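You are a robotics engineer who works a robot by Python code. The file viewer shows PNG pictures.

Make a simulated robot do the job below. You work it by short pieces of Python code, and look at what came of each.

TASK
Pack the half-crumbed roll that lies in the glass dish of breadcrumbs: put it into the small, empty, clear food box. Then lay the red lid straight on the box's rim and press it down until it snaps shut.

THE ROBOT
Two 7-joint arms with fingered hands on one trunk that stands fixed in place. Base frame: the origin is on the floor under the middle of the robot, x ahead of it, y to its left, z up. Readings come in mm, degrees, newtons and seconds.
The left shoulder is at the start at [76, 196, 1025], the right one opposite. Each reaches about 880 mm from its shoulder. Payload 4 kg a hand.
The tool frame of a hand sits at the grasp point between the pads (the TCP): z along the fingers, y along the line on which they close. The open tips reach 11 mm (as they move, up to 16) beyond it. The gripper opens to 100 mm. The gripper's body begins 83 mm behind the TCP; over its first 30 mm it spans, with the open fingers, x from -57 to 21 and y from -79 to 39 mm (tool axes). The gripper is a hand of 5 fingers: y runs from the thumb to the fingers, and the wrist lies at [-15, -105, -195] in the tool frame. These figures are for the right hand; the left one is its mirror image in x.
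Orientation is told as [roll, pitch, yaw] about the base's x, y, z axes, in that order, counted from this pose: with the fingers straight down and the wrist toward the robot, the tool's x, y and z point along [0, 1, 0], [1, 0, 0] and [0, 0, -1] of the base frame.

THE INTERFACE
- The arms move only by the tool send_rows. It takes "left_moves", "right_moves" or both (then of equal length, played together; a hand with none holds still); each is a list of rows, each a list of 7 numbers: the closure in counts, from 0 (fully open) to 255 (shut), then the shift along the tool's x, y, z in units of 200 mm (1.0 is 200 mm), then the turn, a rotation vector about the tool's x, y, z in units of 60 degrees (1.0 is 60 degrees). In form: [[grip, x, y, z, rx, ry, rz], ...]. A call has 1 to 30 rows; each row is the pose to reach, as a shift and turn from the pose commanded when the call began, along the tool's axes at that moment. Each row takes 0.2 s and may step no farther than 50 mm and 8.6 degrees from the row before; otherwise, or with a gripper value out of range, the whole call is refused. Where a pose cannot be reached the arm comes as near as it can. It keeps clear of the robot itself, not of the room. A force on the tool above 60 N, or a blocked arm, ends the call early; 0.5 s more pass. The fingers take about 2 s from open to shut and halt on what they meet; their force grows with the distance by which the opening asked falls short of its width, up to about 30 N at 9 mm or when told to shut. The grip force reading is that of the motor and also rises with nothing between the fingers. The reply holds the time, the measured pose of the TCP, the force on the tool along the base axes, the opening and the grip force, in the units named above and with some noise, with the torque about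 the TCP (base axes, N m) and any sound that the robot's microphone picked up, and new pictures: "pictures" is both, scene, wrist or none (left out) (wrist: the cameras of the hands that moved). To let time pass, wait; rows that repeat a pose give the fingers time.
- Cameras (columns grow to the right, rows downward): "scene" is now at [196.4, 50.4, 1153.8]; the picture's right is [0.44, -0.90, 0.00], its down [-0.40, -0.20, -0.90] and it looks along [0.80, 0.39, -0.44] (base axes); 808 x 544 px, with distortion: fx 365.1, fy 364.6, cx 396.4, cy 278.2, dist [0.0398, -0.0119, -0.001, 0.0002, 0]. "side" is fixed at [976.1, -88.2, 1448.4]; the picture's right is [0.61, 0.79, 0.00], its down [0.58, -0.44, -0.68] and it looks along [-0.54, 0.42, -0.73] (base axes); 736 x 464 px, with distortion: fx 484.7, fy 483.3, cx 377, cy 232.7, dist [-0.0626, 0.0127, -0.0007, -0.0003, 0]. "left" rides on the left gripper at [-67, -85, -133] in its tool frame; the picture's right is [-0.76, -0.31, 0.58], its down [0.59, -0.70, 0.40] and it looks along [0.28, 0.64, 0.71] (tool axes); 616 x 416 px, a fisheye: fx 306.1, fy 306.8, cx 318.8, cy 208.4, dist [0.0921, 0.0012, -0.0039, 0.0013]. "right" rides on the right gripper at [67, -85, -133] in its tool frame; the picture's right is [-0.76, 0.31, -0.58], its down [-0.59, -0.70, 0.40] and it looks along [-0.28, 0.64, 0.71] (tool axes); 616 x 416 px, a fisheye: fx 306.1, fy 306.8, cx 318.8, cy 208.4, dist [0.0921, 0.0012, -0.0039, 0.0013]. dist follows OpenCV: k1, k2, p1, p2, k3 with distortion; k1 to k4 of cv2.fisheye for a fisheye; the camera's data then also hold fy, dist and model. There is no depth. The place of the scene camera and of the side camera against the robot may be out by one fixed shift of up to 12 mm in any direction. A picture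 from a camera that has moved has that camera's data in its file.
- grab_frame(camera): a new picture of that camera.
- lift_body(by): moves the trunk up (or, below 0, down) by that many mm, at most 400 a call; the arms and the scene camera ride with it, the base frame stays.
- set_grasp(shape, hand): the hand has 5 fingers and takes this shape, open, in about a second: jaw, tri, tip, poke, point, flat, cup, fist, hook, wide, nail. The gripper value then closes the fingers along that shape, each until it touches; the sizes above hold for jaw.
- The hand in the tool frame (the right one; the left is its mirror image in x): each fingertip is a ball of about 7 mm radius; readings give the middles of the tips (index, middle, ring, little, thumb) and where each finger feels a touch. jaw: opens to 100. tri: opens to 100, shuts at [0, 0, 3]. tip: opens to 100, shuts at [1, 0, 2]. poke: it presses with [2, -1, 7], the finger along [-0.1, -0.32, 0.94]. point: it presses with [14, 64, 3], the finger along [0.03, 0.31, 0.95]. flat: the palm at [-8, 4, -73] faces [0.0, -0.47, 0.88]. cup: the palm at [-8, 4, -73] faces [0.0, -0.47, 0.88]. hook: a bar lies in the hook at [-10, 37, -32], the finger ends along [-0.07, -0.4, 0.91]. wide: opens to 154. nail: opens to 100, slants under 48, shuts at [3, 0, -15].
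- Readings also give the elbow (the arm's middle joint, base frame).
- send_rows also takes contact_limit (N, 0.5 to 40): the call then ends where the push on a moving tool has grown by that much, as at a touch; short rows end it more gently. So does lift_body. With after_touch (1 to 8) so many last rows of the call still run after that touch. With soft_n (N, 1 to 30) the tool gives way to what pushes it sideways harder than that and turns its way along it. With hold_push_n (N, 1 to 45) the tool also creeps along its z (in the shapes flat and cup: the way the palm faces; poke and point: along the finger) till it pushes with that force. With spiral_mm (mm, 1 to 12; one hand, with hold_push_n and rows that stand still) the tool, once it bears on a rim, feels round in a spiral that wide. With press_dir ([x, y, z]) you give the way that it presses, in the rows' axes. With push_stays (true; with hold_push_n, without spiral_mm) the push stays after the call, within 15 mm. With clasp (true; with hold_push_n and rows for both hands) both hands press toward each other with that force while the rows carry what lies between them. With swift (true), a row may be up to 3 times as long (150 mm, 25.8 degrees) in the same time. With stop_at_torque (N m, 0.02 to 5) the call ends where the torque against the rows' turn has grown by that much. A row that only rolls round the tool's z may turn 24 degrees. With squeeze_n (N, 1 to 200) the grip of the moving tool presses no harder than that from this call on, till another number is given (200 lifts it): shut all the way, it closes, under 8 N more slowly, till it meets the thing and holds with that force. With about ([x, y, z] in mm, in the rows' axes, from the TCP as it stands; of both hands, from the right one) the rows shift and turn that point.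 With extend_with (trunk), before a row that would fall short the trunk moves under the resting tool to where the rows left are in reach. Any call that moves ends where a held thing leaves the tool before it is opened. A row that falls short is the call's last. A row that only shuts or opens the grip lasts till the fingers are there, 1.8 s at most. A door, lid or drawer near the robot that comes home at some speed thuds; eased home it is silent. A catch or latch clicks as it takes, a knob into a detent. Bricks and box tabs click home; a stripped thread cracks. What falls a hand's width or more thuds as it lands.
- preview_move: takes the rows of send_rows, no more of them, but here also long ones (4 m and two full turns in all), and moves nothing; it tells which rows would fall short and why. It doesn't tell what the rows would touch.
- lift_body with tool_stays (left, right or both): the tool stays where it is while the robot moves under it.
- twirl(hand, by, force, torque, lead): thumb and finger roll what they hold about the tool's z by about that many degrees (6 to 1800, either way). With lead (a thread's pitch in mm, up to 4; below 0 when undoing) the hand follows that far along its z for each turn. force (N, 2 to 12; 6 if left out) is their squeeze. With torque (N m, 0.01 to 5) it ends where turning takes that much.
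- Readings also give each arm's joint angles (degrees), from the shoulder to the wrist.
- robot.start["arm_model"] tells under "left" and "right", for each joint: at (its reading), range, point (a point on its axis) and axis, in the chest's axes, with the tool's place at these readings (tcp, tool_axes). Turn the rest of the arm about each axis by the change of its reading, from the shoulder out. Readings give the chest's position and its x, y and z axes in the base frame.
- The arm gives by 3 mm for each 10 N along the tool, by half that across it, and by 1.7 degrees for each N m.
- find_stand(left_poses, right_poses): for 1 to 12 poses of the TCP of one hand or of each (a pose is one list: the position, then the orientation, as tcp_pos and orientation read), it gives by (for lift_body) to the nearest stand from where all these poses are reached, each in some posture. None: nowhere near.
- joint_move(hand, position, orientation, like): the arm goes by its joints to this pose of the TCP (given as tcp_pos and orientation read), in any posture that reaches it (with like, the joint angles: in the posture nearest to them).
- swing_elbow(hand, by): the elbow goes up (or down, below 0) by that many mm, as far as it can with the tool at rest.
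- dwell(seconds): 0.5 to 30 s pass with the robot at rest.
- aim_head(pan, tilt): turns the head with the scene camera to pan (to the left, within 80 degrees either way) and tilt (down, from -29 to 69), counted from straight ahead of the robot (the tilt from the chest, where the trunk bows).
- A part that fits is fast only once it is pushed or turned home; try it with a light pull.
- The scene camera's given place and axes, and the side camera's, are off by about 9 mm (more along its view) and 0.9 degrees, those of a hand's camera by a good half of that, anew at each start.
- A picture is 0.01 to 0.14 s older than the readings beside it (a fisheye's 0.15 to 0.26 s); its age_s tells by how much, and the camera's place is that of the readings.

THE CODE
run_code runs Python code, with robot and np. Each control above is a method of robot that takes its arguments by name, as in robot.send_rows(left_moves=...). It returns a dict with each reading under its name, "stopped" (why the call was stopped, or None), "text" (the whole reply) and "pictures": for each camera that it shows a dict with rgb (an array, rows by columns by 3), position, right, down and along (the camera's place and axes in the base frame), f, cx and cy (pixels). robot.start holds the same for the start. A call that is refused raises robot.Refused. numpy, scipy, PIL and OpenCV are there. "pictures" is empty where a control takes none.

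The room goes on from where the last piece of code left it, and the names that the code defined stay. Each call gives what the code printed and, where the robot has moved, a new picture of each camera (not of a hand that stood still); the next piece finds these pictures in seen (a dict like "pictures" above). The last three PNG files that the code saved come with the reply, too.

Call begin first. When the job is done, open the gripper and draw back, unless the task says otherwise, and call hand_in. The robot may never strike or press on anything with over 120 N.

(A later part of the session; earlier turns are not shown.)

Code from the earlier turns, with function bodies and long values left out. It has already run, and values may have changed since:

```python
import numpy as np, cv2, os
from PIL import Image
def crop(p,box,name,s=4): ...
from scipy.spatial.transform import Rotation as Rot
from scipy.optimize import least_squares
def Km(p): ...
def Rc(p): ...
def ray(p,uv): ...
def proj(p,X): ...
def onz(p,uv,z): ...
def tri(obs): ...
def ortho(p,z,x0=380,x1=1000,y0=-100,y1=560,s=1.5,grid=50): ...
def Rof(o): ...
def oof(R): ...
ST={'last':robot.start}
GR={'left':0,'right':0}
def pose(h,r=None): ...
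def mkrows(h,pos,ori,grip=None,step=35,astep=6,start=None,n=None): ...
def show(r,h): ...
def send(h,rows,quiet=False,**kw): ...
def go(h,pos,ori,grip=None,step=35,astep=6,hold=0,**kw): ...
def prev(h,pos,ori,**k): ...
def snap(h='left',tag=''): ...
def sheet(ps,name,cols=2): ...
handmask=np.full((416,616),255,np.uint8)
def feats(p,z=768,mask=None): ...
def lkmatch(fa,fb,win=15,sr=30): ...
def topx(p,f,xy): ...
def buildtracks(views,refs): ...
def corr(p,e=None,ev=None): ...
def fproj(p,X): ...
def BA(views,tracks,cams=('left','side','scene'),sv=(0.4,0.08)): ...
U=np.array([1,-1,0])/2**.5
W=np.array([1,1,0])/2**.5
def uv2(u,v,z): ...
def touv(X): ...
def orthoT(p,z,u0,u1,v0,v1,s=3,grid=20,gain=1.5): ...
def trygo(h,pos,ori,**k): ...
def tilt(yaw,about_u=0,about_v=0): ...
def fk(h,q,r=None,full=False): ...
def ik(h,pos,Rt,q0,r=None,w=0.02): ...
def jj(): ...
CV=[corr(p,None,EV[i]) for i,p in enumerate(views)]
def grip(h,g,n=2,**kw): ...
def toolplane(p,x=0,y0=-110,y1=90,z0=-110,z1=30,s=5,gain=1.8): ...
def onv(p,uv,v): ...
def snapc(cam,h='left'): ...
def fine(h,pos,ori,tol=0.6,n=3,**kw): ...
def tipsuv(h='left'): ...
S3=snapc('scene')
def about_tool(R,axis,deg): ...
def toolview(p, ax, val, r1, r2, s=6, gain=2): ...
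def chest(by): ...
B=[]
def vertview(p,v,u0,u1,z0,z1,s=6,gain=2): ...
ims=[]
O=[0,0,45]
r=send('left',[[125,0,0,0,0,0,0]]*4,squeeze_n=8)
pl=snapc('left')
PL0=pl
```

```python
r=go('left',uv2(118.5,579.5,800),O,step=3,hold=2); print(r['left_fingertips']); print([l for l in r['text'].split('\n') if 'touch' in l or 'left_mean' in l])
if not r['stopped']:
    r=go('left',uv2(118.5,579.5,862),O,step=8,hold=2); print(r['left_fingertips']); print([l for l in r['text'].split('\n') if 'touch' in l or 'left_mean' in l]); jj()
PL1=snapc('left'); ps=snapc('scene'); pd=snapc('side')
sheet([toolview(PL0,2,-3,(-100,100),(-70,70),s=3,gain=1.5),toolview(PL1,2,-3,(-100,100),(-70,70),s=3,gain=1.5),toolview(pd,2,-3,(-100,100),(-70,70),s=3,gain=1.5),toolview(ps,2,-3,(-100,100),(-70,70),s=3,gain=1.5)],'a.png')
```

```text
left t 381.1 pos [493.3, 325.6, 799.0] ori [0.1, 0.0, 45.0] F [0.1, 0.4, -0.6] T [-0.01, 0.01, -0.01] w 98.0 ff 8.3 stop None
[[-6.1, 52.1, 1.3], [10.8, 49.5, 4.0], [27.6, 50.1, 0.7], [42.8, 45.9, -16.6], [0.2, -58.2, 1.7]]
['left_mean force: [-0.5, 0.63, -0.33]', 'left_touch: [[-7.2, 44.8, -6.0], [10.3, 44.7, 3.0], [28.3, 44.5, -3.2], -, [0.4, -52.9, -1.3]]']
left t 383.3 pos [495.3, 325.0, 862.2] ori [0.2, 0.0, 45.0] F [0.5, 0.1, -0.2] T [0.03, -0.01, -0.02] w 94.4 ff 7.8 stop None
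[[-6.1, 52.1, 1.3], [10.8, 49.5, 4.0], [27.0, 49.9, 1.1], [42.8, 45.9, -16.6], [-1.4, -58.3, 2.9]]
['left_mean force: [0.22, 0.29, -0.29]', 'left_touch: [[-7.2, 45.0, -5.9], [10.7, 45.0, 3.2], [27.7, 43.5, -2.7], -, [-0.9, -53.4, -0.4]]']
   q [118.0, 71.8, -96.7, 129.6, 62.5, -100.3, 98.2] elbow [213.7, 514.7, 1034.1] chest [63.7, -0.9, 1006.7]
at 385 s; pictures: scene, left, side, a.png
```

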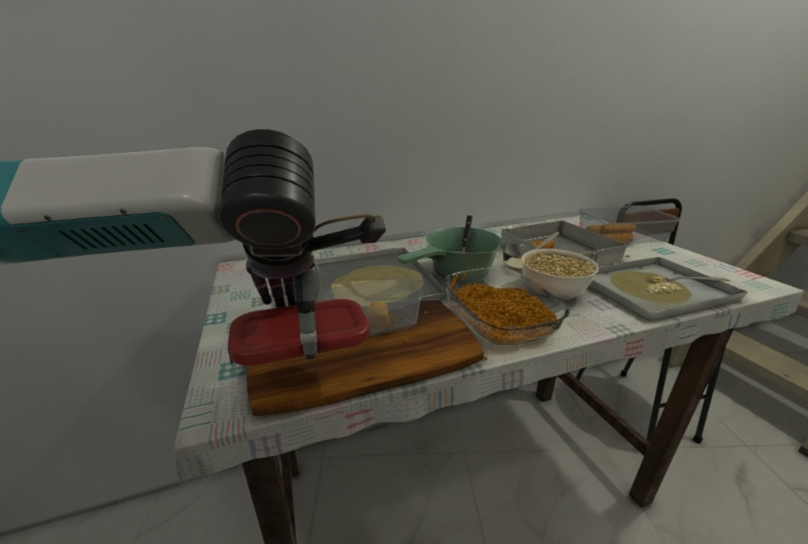

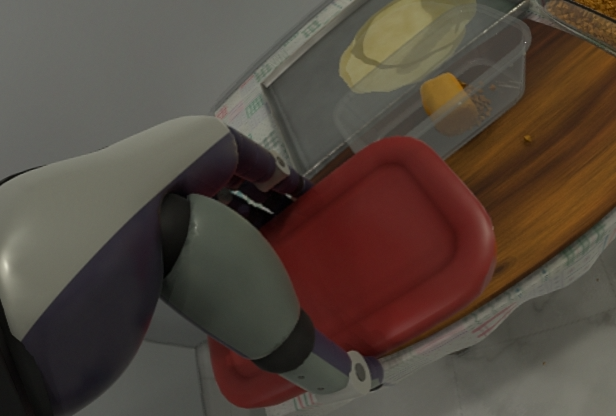

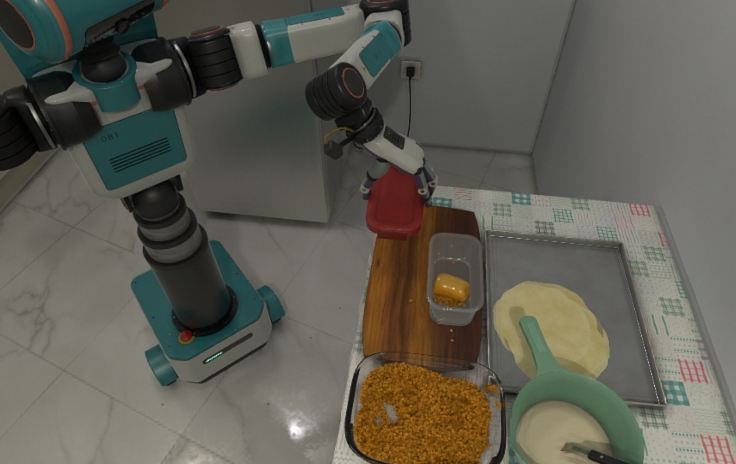

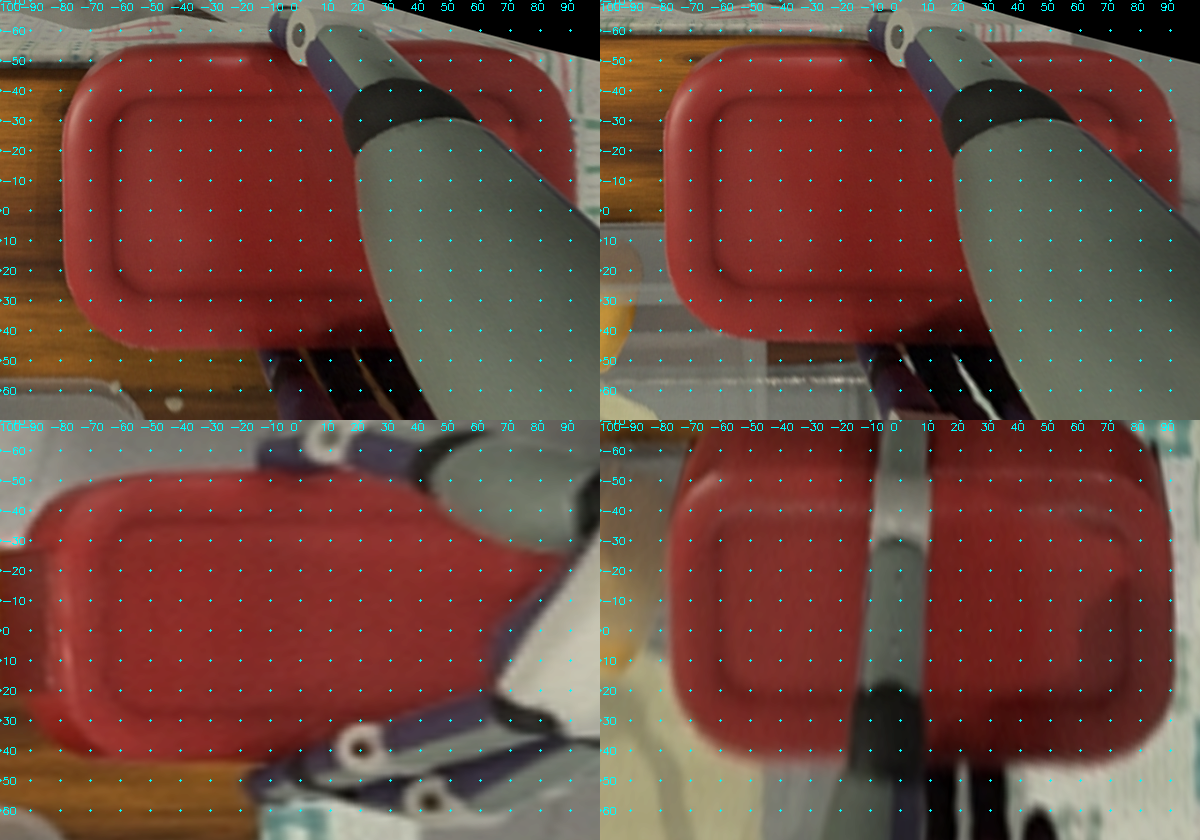

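```python
from scipy.spatial import ConvexHull
def rrect(L,Wd,rc,n=10):
    P=[]
    for k,(sx,sy) in enumerate([(1,1),(-1,1),(-1,-1),(1,-1)]):
        a=np.radians(np.linspace(90*k,90*k+90,n)); P.append(np.c_[sx*(L/2-rc)+rc*np.cos(a),sy*(Wd/2-rc)+rc*np.sin(a)])
    return np.vstack(P)
def lidpts(g):
    L,Wd,rc,h,re=g; out=[np.c_[rrect(L,Wd,rc),np.zeros(40)]]
    for a in np.radians([0,30,60,90]):
        d=re*(1-np.cos(a)); out.append(np.c_[rrect(L-2*d,Wd-2*d,rc-d),np.full(40,h-re+re*np.sin(a))])
    return np.vstack(out)
TB=np.c_[U,W,[0,0,1.]]
def lidworld(x,g): return (lidpts(g)@Rot.from_euler('xyz',x[3:],degrees=True).as_matrix().T+x[:3])@TB.T
def rededge(p,hm=None):
    s=3; im=cv2.resize(cv2.GaussianBlur(p['rgb'].astype(np.float32),(0,0),0.6),None,fx=s,fy=s,interpolation=cv2.INTER_LINEAR); R,G,Bl=im[...,0],im[...,1],im[...,2]
    m=(((R-G)/(R+5)>0.40)&((G-Bl)/(R+5)<0.16)&(R>35)).astype(np.uint8)
    m=cv2.morphologyEx(m,cv2.MORPH_OPEN,np.ones((9,9),np.uint8)); n,lab,st,_=cv2.connectedComponentsWithStats(m)
    keep=[i for i in range(1,n) if st[i,4]>0.06*st[1:,4].max()]; m=np.isin(lab,keep).astype(np.uint8)
    c=np.vstack([k.reshape(-1,2) for k in cv2.findContours(m,cv2.RETR_EXTERNAL,cv2.CHAIN_APPROX_NONE)[0]])[::6]; c=(c+0.5)/s-0.5
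    H,Wi=p['rgb'].shape[:2]; c=c[(c[:,0]>3)&(c[:,0]<Wi-4)&(c[:,1]>3)&(c[:,1]<H-4)]
    if hm is not None: c=c[hm[c[:,1].astype(int),c[:,0].astype(int)]>0]
    return c
def silres(p,c,X):
    o=p['position']; z=X.mean(0)-o; z/=np.linalg.norm(z); a=np.cross(z,[0.3,0.1,1]); a/=np.linalg.norm(a); b=np.cross(z,a)
    f=lambda d: np.c_[d@a,d@b]/(d@z)[:,None]
    h=ConvexHull(f(X-o)); q=f(ray(p,c)); return (q@h.equations[:,:2].T+h.equations[:,2]).max(1)*p['f']
hm2=cv2.erode(handmask,np.ones((9,9),np.uint8))
rest=[CV[2],CV[3],CV[1],B[3],CV[14],CV[15],S3]; E=[rededge(p,hm2 if p['cam']=='left' else None) for p in rest]
def f(y):
    g=y[:5]; out=[]
    for k,(p,c) in enumerate(zip(rest,E)):
        x=np.r_[y[5:7],765.5,0,0,y[7]]; x[:3]+=y[8+3*k:11+3*k]; out.append(silres(p,c,lidworld(x,g)))
    return np.r_[np.concatenate(out),y[8:]/0.3]
s=least_squares(f,np.r_[171,99,30,16,3,113.5,578.6,0,np.zeros(3*len(rest))],loss='cauchy',f_scale=0.7)
with np.printoptions(precision=2): print(s.x[:8],s.x[8:].reshape(-1,3),np.median(np.abs(s.fun)))
LG=s.x[:5]
def fitlid(ps_,x0):
    E=[rededge(p,hm2 if p['cam']=='left' else None) for p in ps_]
    for fs in (3,0.7):
        s=least_squares(lambda x:np.concatenate([silres(p,c,lidworld(x,LG)) for p,c in zip(ps_,E)]),x0,loss='cauchy',f_scale=fs); x0=s.x
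    return s.x,np.median(np.abs(s.fun))
with np.printoptions(precision=2):
    for nm,pp,z in [('on board',[PL0],765.5),('held',[PL1],850),('held all',[PL1,ps,pd],850),('held fixed',[ps,pd],850)]:
        x,e=fitlid(pp,np.array([112,575,z,0,0,0.])); print(nm,x,round(e,2),'rel',x[:3]-touv(pp[0]['tcp']),oof(pp[0]['Rt']))
```

```text
[167.95  97.23  29.23  17.87   4.63 112.1  578.43  -0.03] [[-0.04 -0.22  1.64]
 [-0.37 -0.02  0.84]
 [-0.03  0.42  0.  ]
 [ 1.03  0.43  2.85]
 [-0.01  0.   -0.08]
 [ 0.35 -0.19 -0.02]
 [ 1.12  0.07  0.89]] 0.20270246597495725
on board [113.23 575.72 766.99   0.     0.14   1.44] 0.62 rel [ -4.71  -4.11 -11.31] [-0.4  0.2 45.1]
held [115.19 576.12 849.62  -0.7    2.15   1.15] 0.65 rel [ -5.3   -4.   -12.58] [ 0.2  0.  45. ]
held all [115.06 575.64 849.54  -2.05   1.09   1.2 ] 0.74 rel [ -5.43  -4.47 -12.66] [ 0.2  0.  45. ]
held fixed [114.13 574.71 849.24  -2.6    1.13   1.04] 0.35 rel [ -6.36  -5.4  -12.86] [ 0.2  0.  45. ]
at 385 s; pictures: none, as the robot has not moved
```

```python
from scipy.ndimage import map_coordinates
def hullpts(p,X,n=160):
    o=p['position']; z=X.mean(0)-o; z/=np.linalg.norm(z); a=np.cross(z,[0.3,0.1,1]); a/=np.linalg.norm(a); b=np.cross(z,a)
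    q=np.c_[(X-o)@a,(X-o)@b]/((X-o)@z)[:,None]; h=q[ConvexHull(q).vertices]; h=np.vstack([h,h[:1]])
    s=np.r_[0,np.cumsum(np.linalg.norm(np.diff(h,axis=0),axis=1))]; t=np.linspace(0,s[-1],n,endpoint=False)
    hh=np.c_[np.interp(t,s,h[:,0]),np.interp(t,s,h[:,1])]
    return proj(p,o+300*(z+hh[:,:1]*a+hh[:,1:]*b))
def gradedge(p,X,rng_=5):
    c=hullpts(p,X); t=np.roll(c,-1,0)-np.roll(c,1,0); t/=np.linalg.norm(t,axis=1)[:,None]; nn=np.c_[t[:,1],-t[:,0]]
    if ((c-c.mean(0))*nn).sum()<0: nn=-nn
    im=p['rgb'].astype(float); A=im[...,0]-1.3*im[...,1]; ss=np.arange(-rng_-1,rng_+1.01,0.25); out=[]; H,Wi=A.shape
    for ci,ni,ti in zip(c,nn,t):
        if not(4<ci[0]<Wi-5 and 4<ci[1]<H-5): continue
        if p['cam']=='left' and hm2[int(ci[1]),int(ci[0])]==0: continue
        pr=np.mean([map_coordinates(A,(ci+k*ti+ss[:,None]*ni)[:,::-1].T,order=1,mode='nearest') for k in (-1,0,1)],0)
        g=-(pr[8:]-pr[:-8]); k=np.argmax(g)
        if g[k]<14 or k in(0,len(g)-1): continue
        lo,hi=max(0,k-3),min(len(g),k+4); w=np.maximum(g[lo:hi]-0.7*g[k],0); out.append(ci+ni*(ss[4:-4][lo:hi]@w/w.sum()))
    return np.array(out)
y=np.r_[171,99,30,17,4,113.5,578.6,0,np.zeros(3*len(rest))]
for it in range(2):
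    E=[gradedge(p,lidworld(np.r_[y[5:7],765.5,0,0,y[7]]+np.r_[y[8+3*k:11+3*k],0,0,0],y[:5]),4) for k,p in enumerate(rest)]
    def f(y):
        out=[silres(p,c,lidworld(np.r_[y[5:7],765.5,0,0,y[7]]+np.r_[y[8+3*k:11+3*k],0,0,0],y[:5]))*0.5 for k,(p,c) in enumerate(zip(rest,E))]
        return np.r_[np.concatenate(out),y[8:]/0.7]
    s=least_squares(f,y,loss='soft_l1',f_scale=0.3); y=s.x
with np.printoptions(precision=2): print(s.x[:8],s.x[8:].reshape(-1,3),np.median(np.abs(s.fun))*2)
LG=y[:5].copy()
def fitlid(ps_,x0):
    for rg_,fs in ((8,2),(4,0.7),(3,0.5)):
        E=[gradedge(p,lidworld(x0,LG),rg_ if p['cam']=='left' else rg_/2+1) for p in ps_]
        s=least_squares(lambda x:np.concatenate([silres(p,c,lidworld(x,LG)) for p,c in zip(ps_,E)]),x0,loss='cauchy',f_scale=fs); x0=s.x
    return s.x,np.median(np.abs(s.fun)),E
with np.printoptions(precision=2):
    for nm,pp,z in [('on board',[PL0],765.5),('held',[PL1],849),('held fixed',[ps,pd],849),('held all',[PL1,ps,pd],849)]:
        x,e,E=fitlid(pp,np.r_[touv(pp[0]['tcp'])[:2]+[-6,-4],z,0,0,0.]); print(nm,x,round(e,2),'rel',x[:3]-touv(pp[0]['tcp']),oof(pp[0]['Rt']))
def overlay(p,x,E=None,s=2):
    im=cv2.resize(np.clip(p['rgb']*1.5,0,255).astype(np.uint8),None,fx=s,fy=s,interpolation=cv2.INTER_CUBIC)
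    for q in hullpts(p,lidworld(x,LG),120): cv2.circle(im,tuple(int(round(v)) for v in (q+0.5)*s-0.5),1,(0,255,0),-1)
    return im
Image.fromarray(overlay(PL1,x,s=3)[300:,550:1600]).save('a.png')
```

```text
[169.23  97.2   29.1   17.64   3.27 112.19 577.99   0.02] [[-0.   -0.24  0.39]
 [-0.13 -0.   -0.14]
 [-0.    0.05 -0.13]
 [ 0.81  0.54  1.43]
 [-0.16 -0.23  0.02]
 [ 0.    0.03  0.11]
 [ 0.04  0.04  0.17]] 0.15664163911183865
on board [112.24 575.36 766.35   0.77  -0.25   1.07] 0.15 rel [ -5.71  -4.46 -11.95] [-0.4  0.2 45.1]
held [114.15 574.55 850.     2.95   1.27  -1.16] 0.28 rel [ -6.34  -5.56 -12.2 ] [ 0.2  0.  45. ]
held fixed [113.45 574.22 849.78  -0.77   1.38   1.26] 0.2 rel [ -7.04  -5.89 -12.32] [ 0.2  0.  45. ]
held all [114.3  575.18 849.42  -0.49   0.76   0.12] 0.31 rel [ -6.19  -4.93 -12.78] [ 0.2  0.  45. ]
at 385 s; pictures: a.png
```

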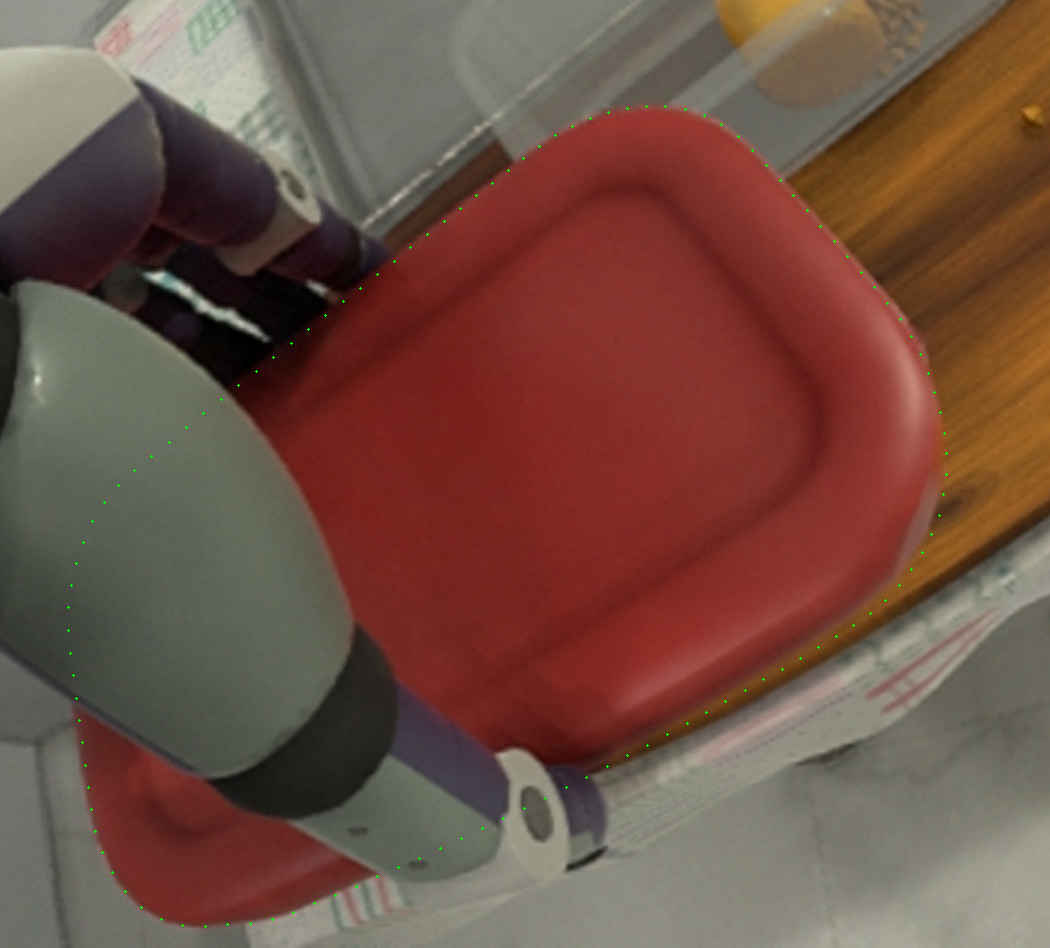

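```python
import inspect
def gradedge(p,X,rng_=5):
    c=hullpts(p,X); t=np.roll(c,-1,0)-np.roll(c,1,0); t/=np.linalg.norm(t,axis=1)[:,None]; nn=np.c_[t[:,1],-t[:,0]]
    if ((c-c.mean(0))*nn).sum()<0: nn=-nn
    im=p['rgb'].astype(float); A=im[...,0]-2.2*im[...,1]+1.0*im[...,2]; ss=np.arange(-rng_-1,rng_+1.01,0.25); out=[]; H,Wi=A.shape
    for ci,ni,ti in zip(c,nn,t):
        if not(4<ci[0]<Wi-5 and 4<ci[1]<H-5): continue
        if p['cam']=='left' and hm2[int(ci[1]),int(ci[0])]==0: continue
        pr=np.mean([map_coordinates(A,(ci+k*ti+ss[:,None]*ni)[:,::-1].T,order=1,mode='nearest') for k in (-1,0,1)],0)
        g=-(pr[8:]-pr[:-8]); k=np.argmax(g)
        if g[k]<14 or k in(0,len(g)-1): continue
        lo,hi=max(0,k-3),min(len(g),k+4); w=np.maximum(g[lo:hi]-0.7*g[k],0); out.append(ci+ni*(ss[4:-4][lo:hi]@w/w.sum()))
    return np.array(out)
def lidrel(x,p):
    Rl=TB@Rot.from_euler('xyz',x[3:],degrees=True).as_matrix(); return p['Rt'].T@(TB@x[:3]-p['tcp']),p['Rt'].T@Rl
with np.printoptions(precision=2):
    for nm,pp,z in [('on board',[PL0],765.5),('held',[PL1],849),('held fixed',[ps,pd],849),('held all',[PL1,ps,pd],849)]:
        x,e,E=fitlid(pp,np.r_[touv(pp[0]['tcp'])[:2]+[-6,-4],z,0,0,1.]); print(nm,x,round(e,2),'rel',x[:3]-touv(pp[0]['tcp']),oof(pp[0]['Rt']))
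r=trygo('left',uv2(246,690.5,862),[0,0,44.2],step=12,hold=2); jj()
PL2=snapc('left'); ps2=snapc('scene'); pd2=snapc('side')
with np.printoptions(precision=2):
    for nm,pp,z in [('held fixed',[ps2,pd2],849),('held all',[PL2,ps2,pd2],849),('held',[PL2],849)]:
        x,e,E=fitlid(pp,np.r_[touv(pp[0]['tcp'])[:2]+[-6,-5],z,0,0,0.]); print(nm,x,round(e,2),'rel',x[:3]-touv(pp[0]['tcp']),oof(pp[0]['Rt']))
Image.fromarray(overlay(PL2,x,s=3)[300:,550:1600]).save('a.png')
```

```text
on board [112.41 575.4  766.41   1.03  -0.02   1.13] 0.22 rel [ -5.53  -4.42 -11.89] [-0.4  0.2 45.1]
held [114.6  576.41 848.68   1.06   2.71   1.21] 0.25 rel [ -5.89  -3.7  -13.52] [ 0.2  0.  45. ]
held fixed [113.56 574.01 849.92  -0.67   1.55   1.52] 0.19 rel [ -6.93  -6.1  -12.18] [ 0.2  0.  45. ]
held all [114.4  575.88 848.93  -0.41   1.39   1.02] 0.41 rel [ -6.09  -4.23 -13.27] [ 0.2  0.  45. ]
left t 388.2 pos [659.0, 313.6, 862.7] ori [-0.3, 0.1, 44.0] F [0.6, 1.2, -1.4] T [-0.01, 0.01, 0.01] w 95.7 ff 8.0 stop None
   q [116.6, 50.9, -99.9, 94.0, 62.0, -88.1, 87.0] elbow [318.2, 441.4, 1051.8] chest [64.9, 0.5, 1000.6]
held fixed [238.22 683.86 849.63  -0.8    1.49   0.07] 0.15 rel [ -5.94  -3.95 -12.97] [-0.3  0.  44. ]
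held all [237.82 684.27 849.5   -0.58   1.27  -0.05] 0.23 rel [ -6.42  -3.46 -13.  ] [-0.3  0.1 44. ]
held [237.91 684.74 848.85   1.44   2.21   0.18] 0.23 rel [ -6.32  -2.99 -13.65] [-0.3  0.1 44. ]
at 390 s; pictures: scene, left, side, a.png
```

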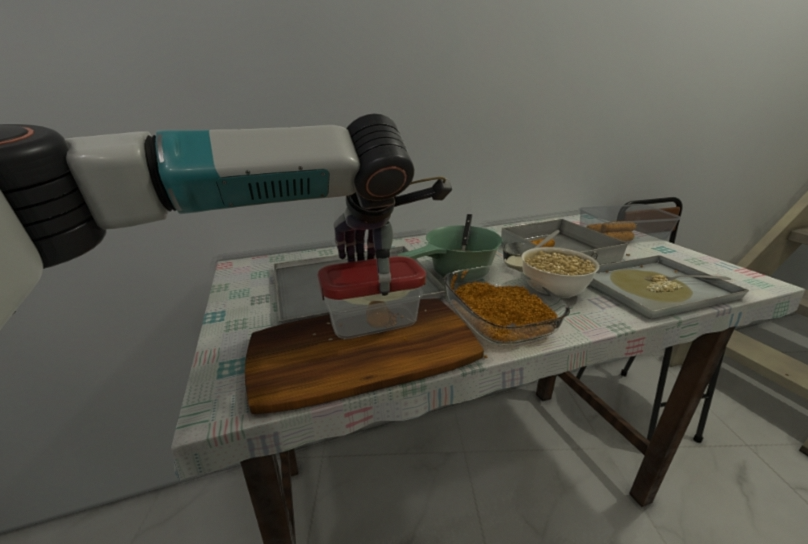

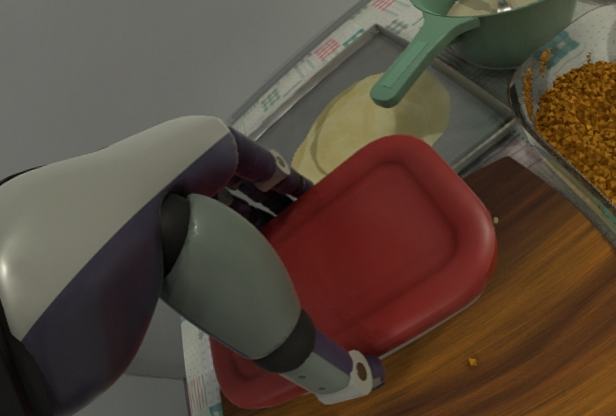

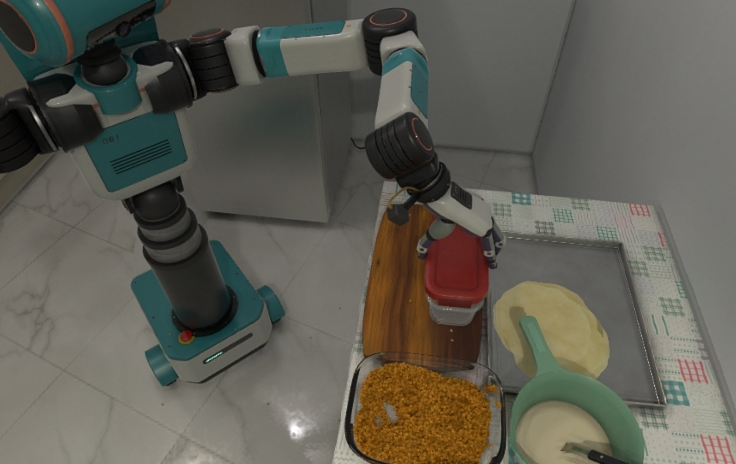

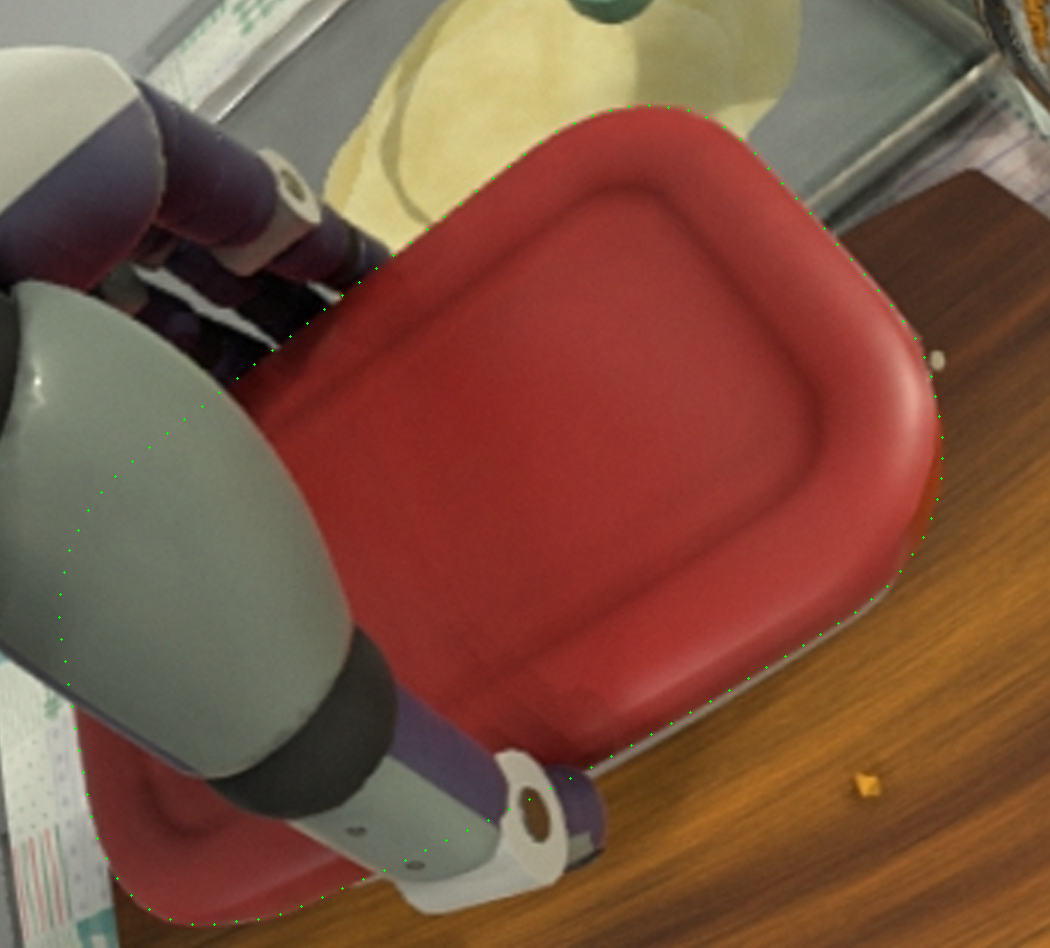

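```python
xh,e,E=fitlid([PL2,ps2,pd2],np.r_[238,684,849.5,0,1,0.]); tl,Rl=lidrel(xh,PL2)
def handfor(u,v,z,yaw=0.35):
    Rw=TB@Rot.from_euler('z',yaw,degrees=True).as_matrix(); Rt=Rw@Rl.T; return uv2(u,v,z)-Rt@tl,Rt
P,Rt=handfor(240,685.9,833); print(touv(P),oof(Rt))
go('left',P,Rt,step=5,astep=1,hold=1,contact_limit=3); fine('left',P,Rt,tol=0.7)
PL3=snapc('left'); ps3=snapc('scene'); pd3=snapc('side')
with np.printoptions(precision=2):
    for nm,pp in [('held fixed',[ps3,pd3]),('held all',[PL3,ps3,pd3])]:
        x,e,E=fitlid(pp,np.r_[240,686,833,0,0,0.]); print(nm,x,round(e,2),'rel',x[:3]-touv(pp[0]['tcp']),oof(pp[0]['Rt']))
crop(ps3,(300,235,450,345),'a.png',8); crop(pd3,(405,205,515,335),'b.png',8)
```

```text
[246.1 689.3 846.2] [-1.6 -0.5 44.4]
left t 391.1 pos [662.2, 313.1, 844.3] ori [-1.3, -0.5, 44.6] F [-0.1, 0.9, -0.1] T [-0.04, 0.0, -0.01] w 95.7 ff 7.7 stop None
  at uvz [246.4 690.3 846.7] [-2.0, -0.3, 44.1] F [0.5, 0.5, -0.9] w 95.7 None
held fixed [241.41 684.57 834.69  -0.41   0.31   0.62] 0.19 rel [ -5.09  -5.57 -12.01] [-2.  -0.3 44.1]
held all [241.47 684.91 834.5   -0.26  -0.11  -0.22] 0.23 rel [ -5.02  -5.22 -12.1 ] [-2.  -0.3 44.1]
at 398 s; pictures: scene, left, side, a.png, b.png
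```

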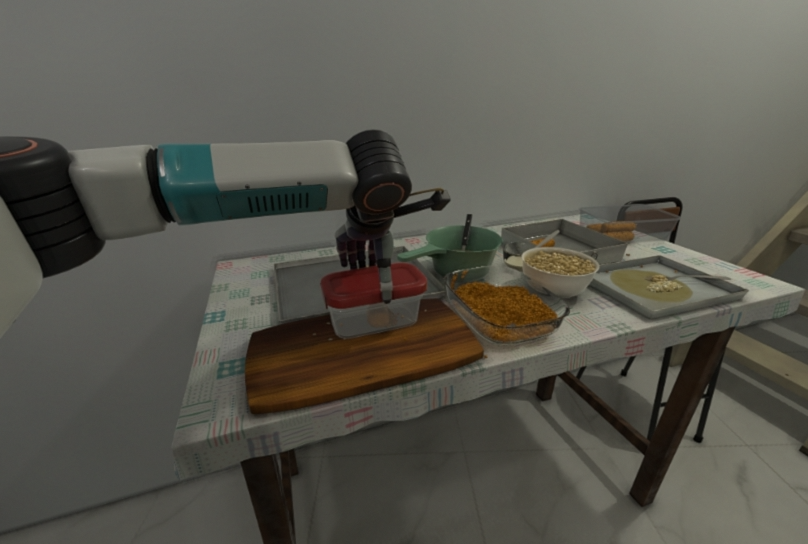

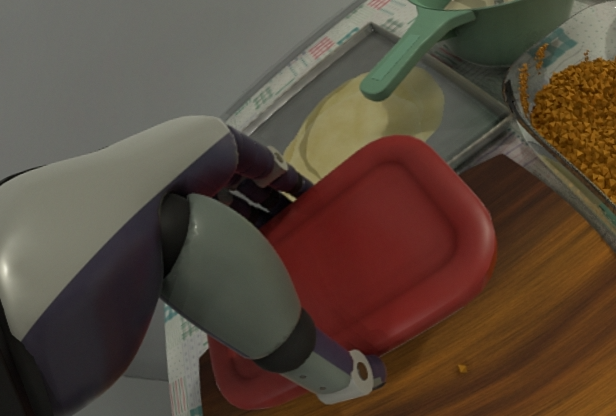

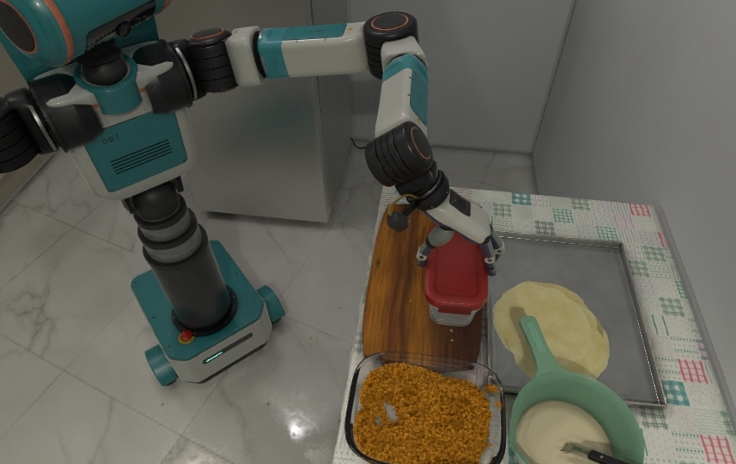

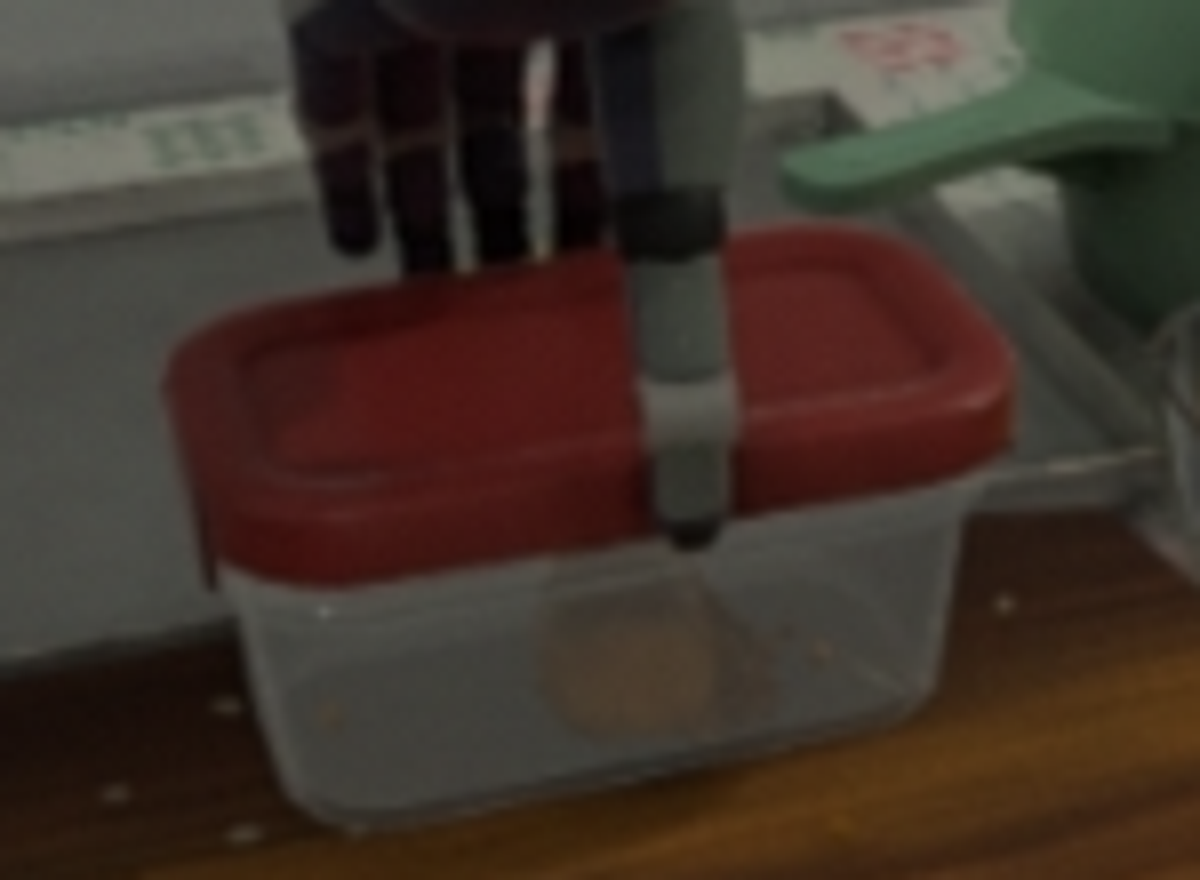

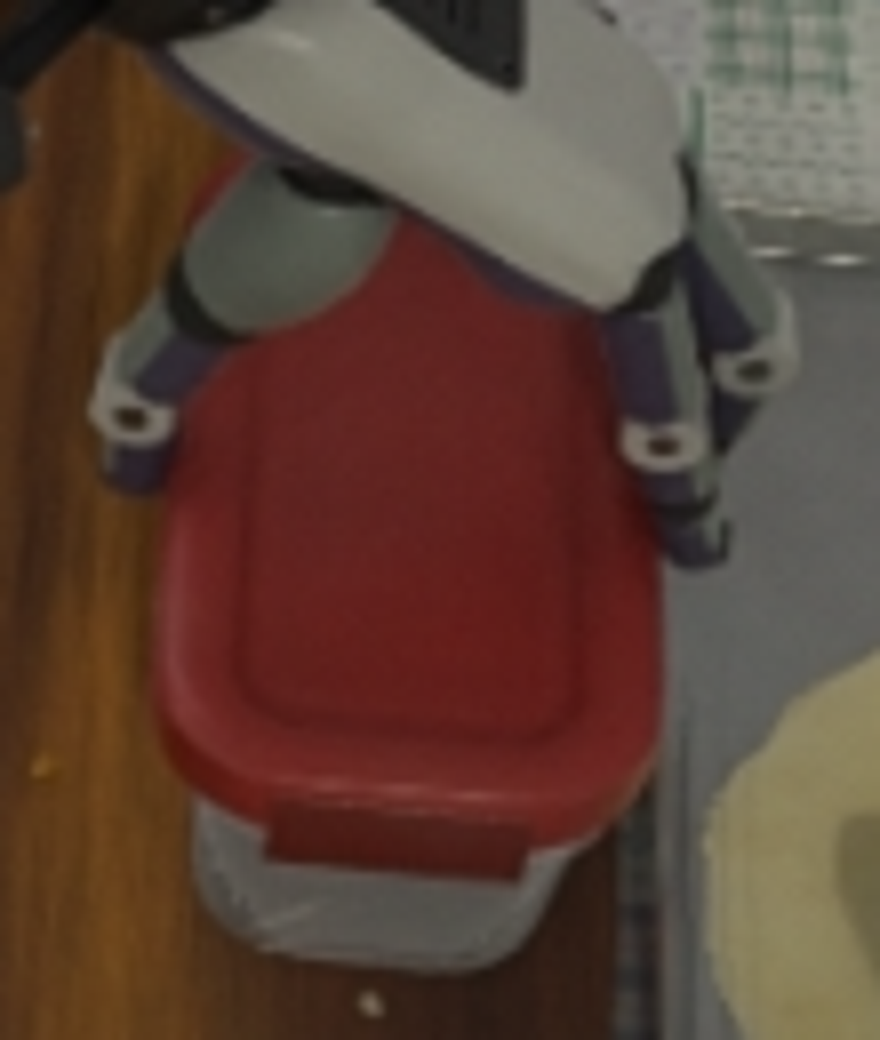

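```python
def rel(h,d,n,g=None,**kw):
    p,R=pose(h); t=R.T@(TB@np.array(d,float)); g=GR[h] if g is None else g
    return send(h,[[g,*(t*(i+1)/n/200),0,0,0] for i in range(n)],**kw)
rel('left',[-1.3,1.2,-3],3)
ps3=snapc('scene'); pd3=snapc('side'); x,e,E=fitlid([ps3,pd3],np.r_[240,686,831,0,0,0.]); print(np.round(x,2).tolist())
r=rel('left',[240-x[0],685.9-x[1],-2],2,contact_limit=3)
r=rel('left',[0,0,-18],18,contact_limit=3); print(touv(r['left_tcp_pos'])); print(r['left_fingertips'],[l for l in r['text'].split('\n') if 'touch' in l])
PL3=snapc('left'); show(ST['last'],'left'); ps3=snapc('scene'); pd3=snapc('side')
x,e,E=fitlid([ps3,pd3],np.r_[240,686,PL3['tcp'][2]-12,0,0,0.]); print(np.round(x,2).tolist(),e)
crop(ps3,(300,235,450,345),'a.png',8); crop(pd3,(405,205,515,335),'b.png',8)
```

```text
left t 402.4 pos [663.2, 313.7, 843.3] ori [-1.9, -0.4, 44.1] F [-0.8, 0.0, 0.1] T [0.01, -0.04, 0.0] w 95.5 ff 7.8 stop None
[240.54, 686.0, 832.08, -0.15, -0.85, 0.31]
left t 407.1 pos [661.4, 315.5, 840.2] ori [-1.9, -0.4, 44.0] F [-0.2, -0.1, -0.3] T [0.02, 0.01, 0.02] w 95.4 ff 8.1 stop None
left t 411.4 pos [662.5, 314.1, 828.4] ori [-1.9, -0.1, 44.0] F [-0.3, 1.2, 0.7] T [-0.03, 0.07, 0.0] w 94.6 ff 7.7 stop stopped in row 17 (left hand): the force on the tool changed by as much as was asked; the commanded pose now lies on the row's line, as far along as the tool got
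[246.4 690.6 828.4]
[[-6.4, 52.4, 1.7], [12.5, 49.8, 4.5], [28.3, 50.7, 0.7], [42.8, 45.9, -16.6], [-0.8, -57.2, 1.8]] ['left_touch: [[-6.6, 44.4, -6.2], [11.0, 44.6, 3.4], [27.4, 43.9, -3.4], -, [0.3, -53.5, 0.7]]']
left t 412.4 pos [662.5, 314.2, 828.4] ori [-2.0, -0.2, 44.1] F [-1.0, 0.2, 1.3] T [-0.06, 0.05, -0.04] w 94.6 ff 8.3 stop None
[240.23, 685.68, 816.86, -0.88, 0.1, 0.22] 0.17434820428031678
at 416 s; pictures: scene, left, side, a.png, b.png
```

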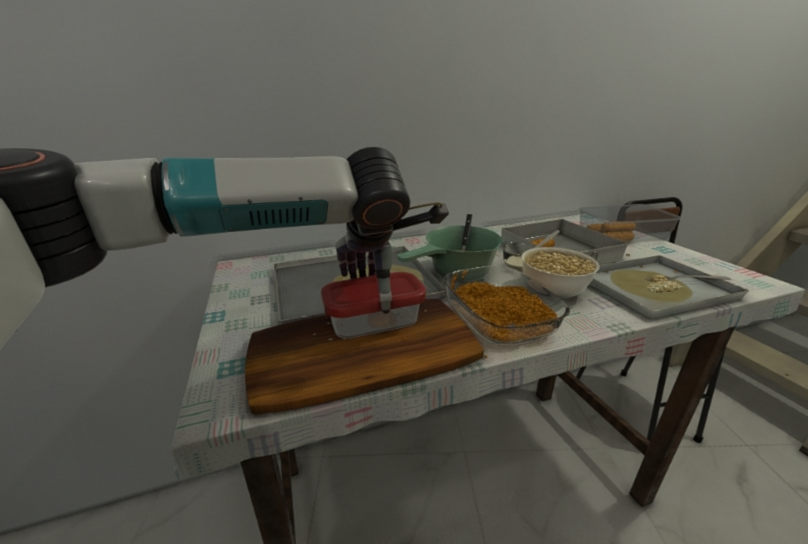

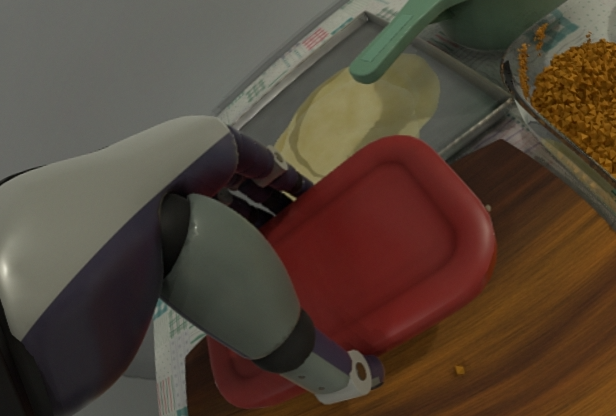

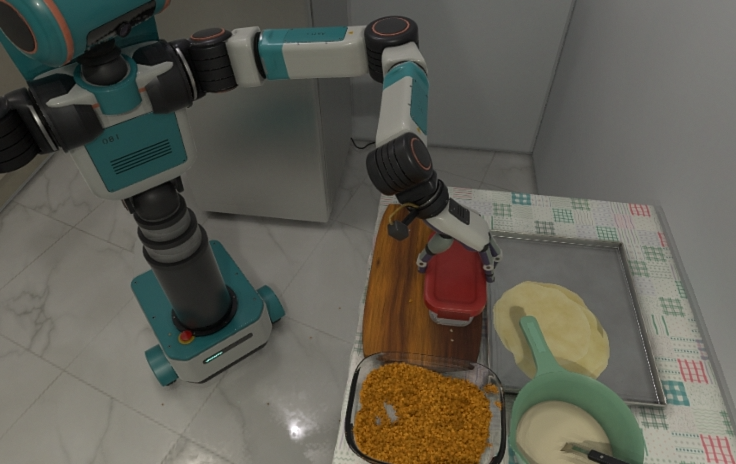

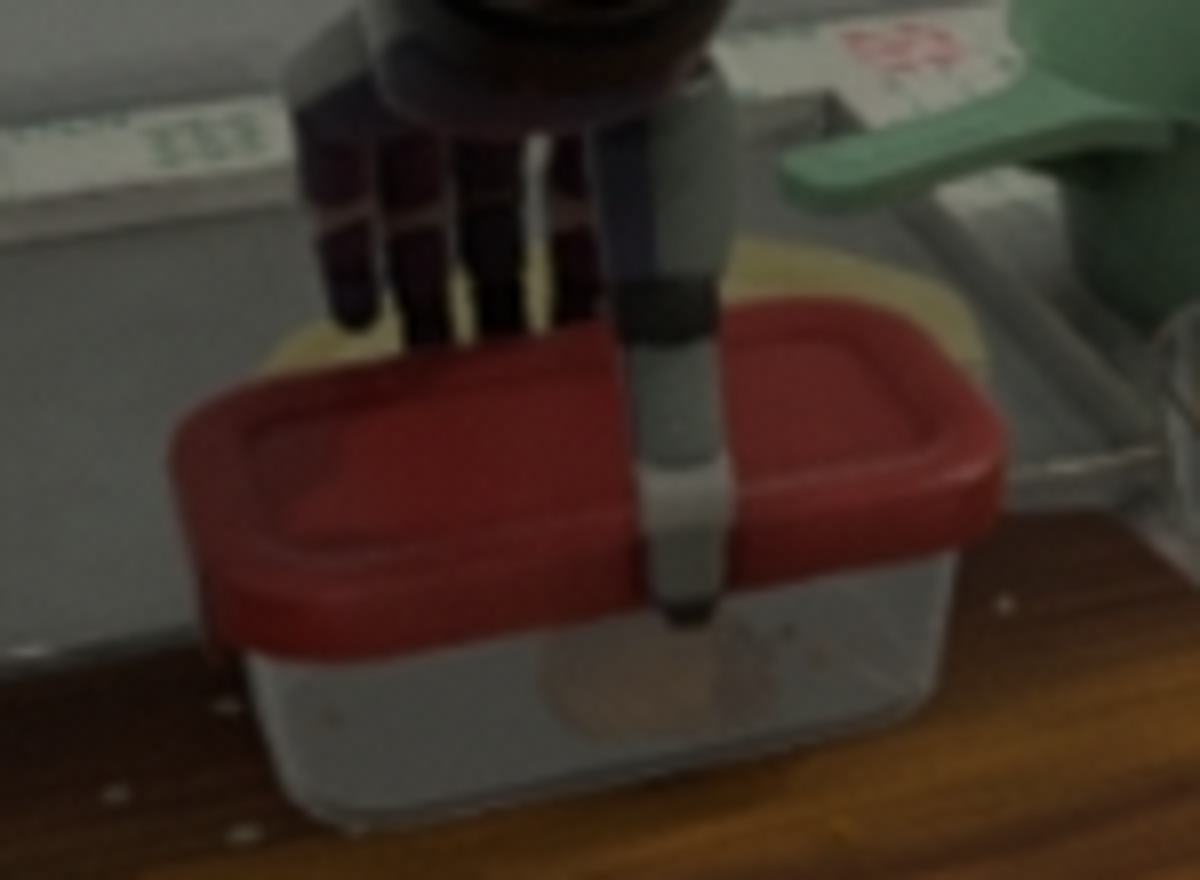

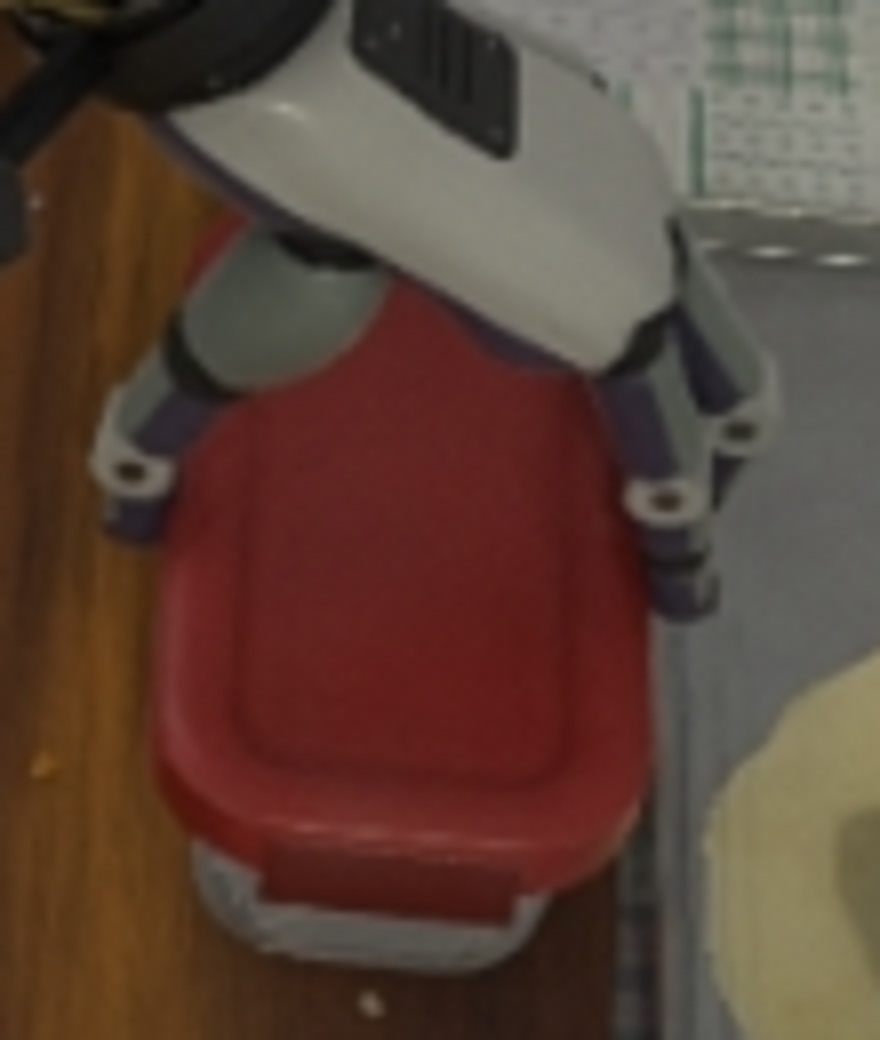

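```python
r=send('left',[[55,0,0,0,0,0,0]]*3,squeeze_n=200)
go('left',uv2(246,688,885),[0,0,45],step=8)
r=robot.set_grasp(shape='fist',hand='left'); ST['last']=r; GR['left']=0; print(r['left_fingertips'],r['left_gripper_width'])
PL4=snapc('left'); ps4=snapc('scene'); pd4=snapc('side')
with np.printoptions(precision=2):
    for pp in ([ps4,pd4],[PL4,ps4,pd4]):
        x,e,E=fitlid(pp,np.r_[240,686,817,0,0,0.]); print(x,e)
crop(ps4,(300,195,450,345),'a.png',7); crop(pd4,(385,165,515,335),'b.png',7)
```

```text
left t 421.9 pos [662.6, 314.2, 828.1] ori [-2.0, -0.3, 44.1] F [-0.8, 0.3, 0.3] T [0.0, 0.02, -0.01] w 120.2 ff 0.1 stop None
  >> heard: snap
left t 424.3 pos [659.8, 312.2, 885.3] ori [0.3, 0.0, 45.1] F [-1.0, -0.3, -0.1] T [0.0, 0.0, -0.02] w 120.3 ff 0.0 stop None
[[-4.2, -14.3, -40.5], [8.9, -17.8, -38.1], [24.7, -20.8, -43.6], [35.6, -16.8, -45.1], [-20.8, 19.6, -17.5]] 0.0
[240.4  686.13 816.7   -1.02  -0.    -0.  ] 0.14449025713972022
[240.71 686.37 816.69  -0.89  -0.03   0.21] 0.19018327206290087
at 431 s; pictures: scene, left, side, a.png, b.png
```

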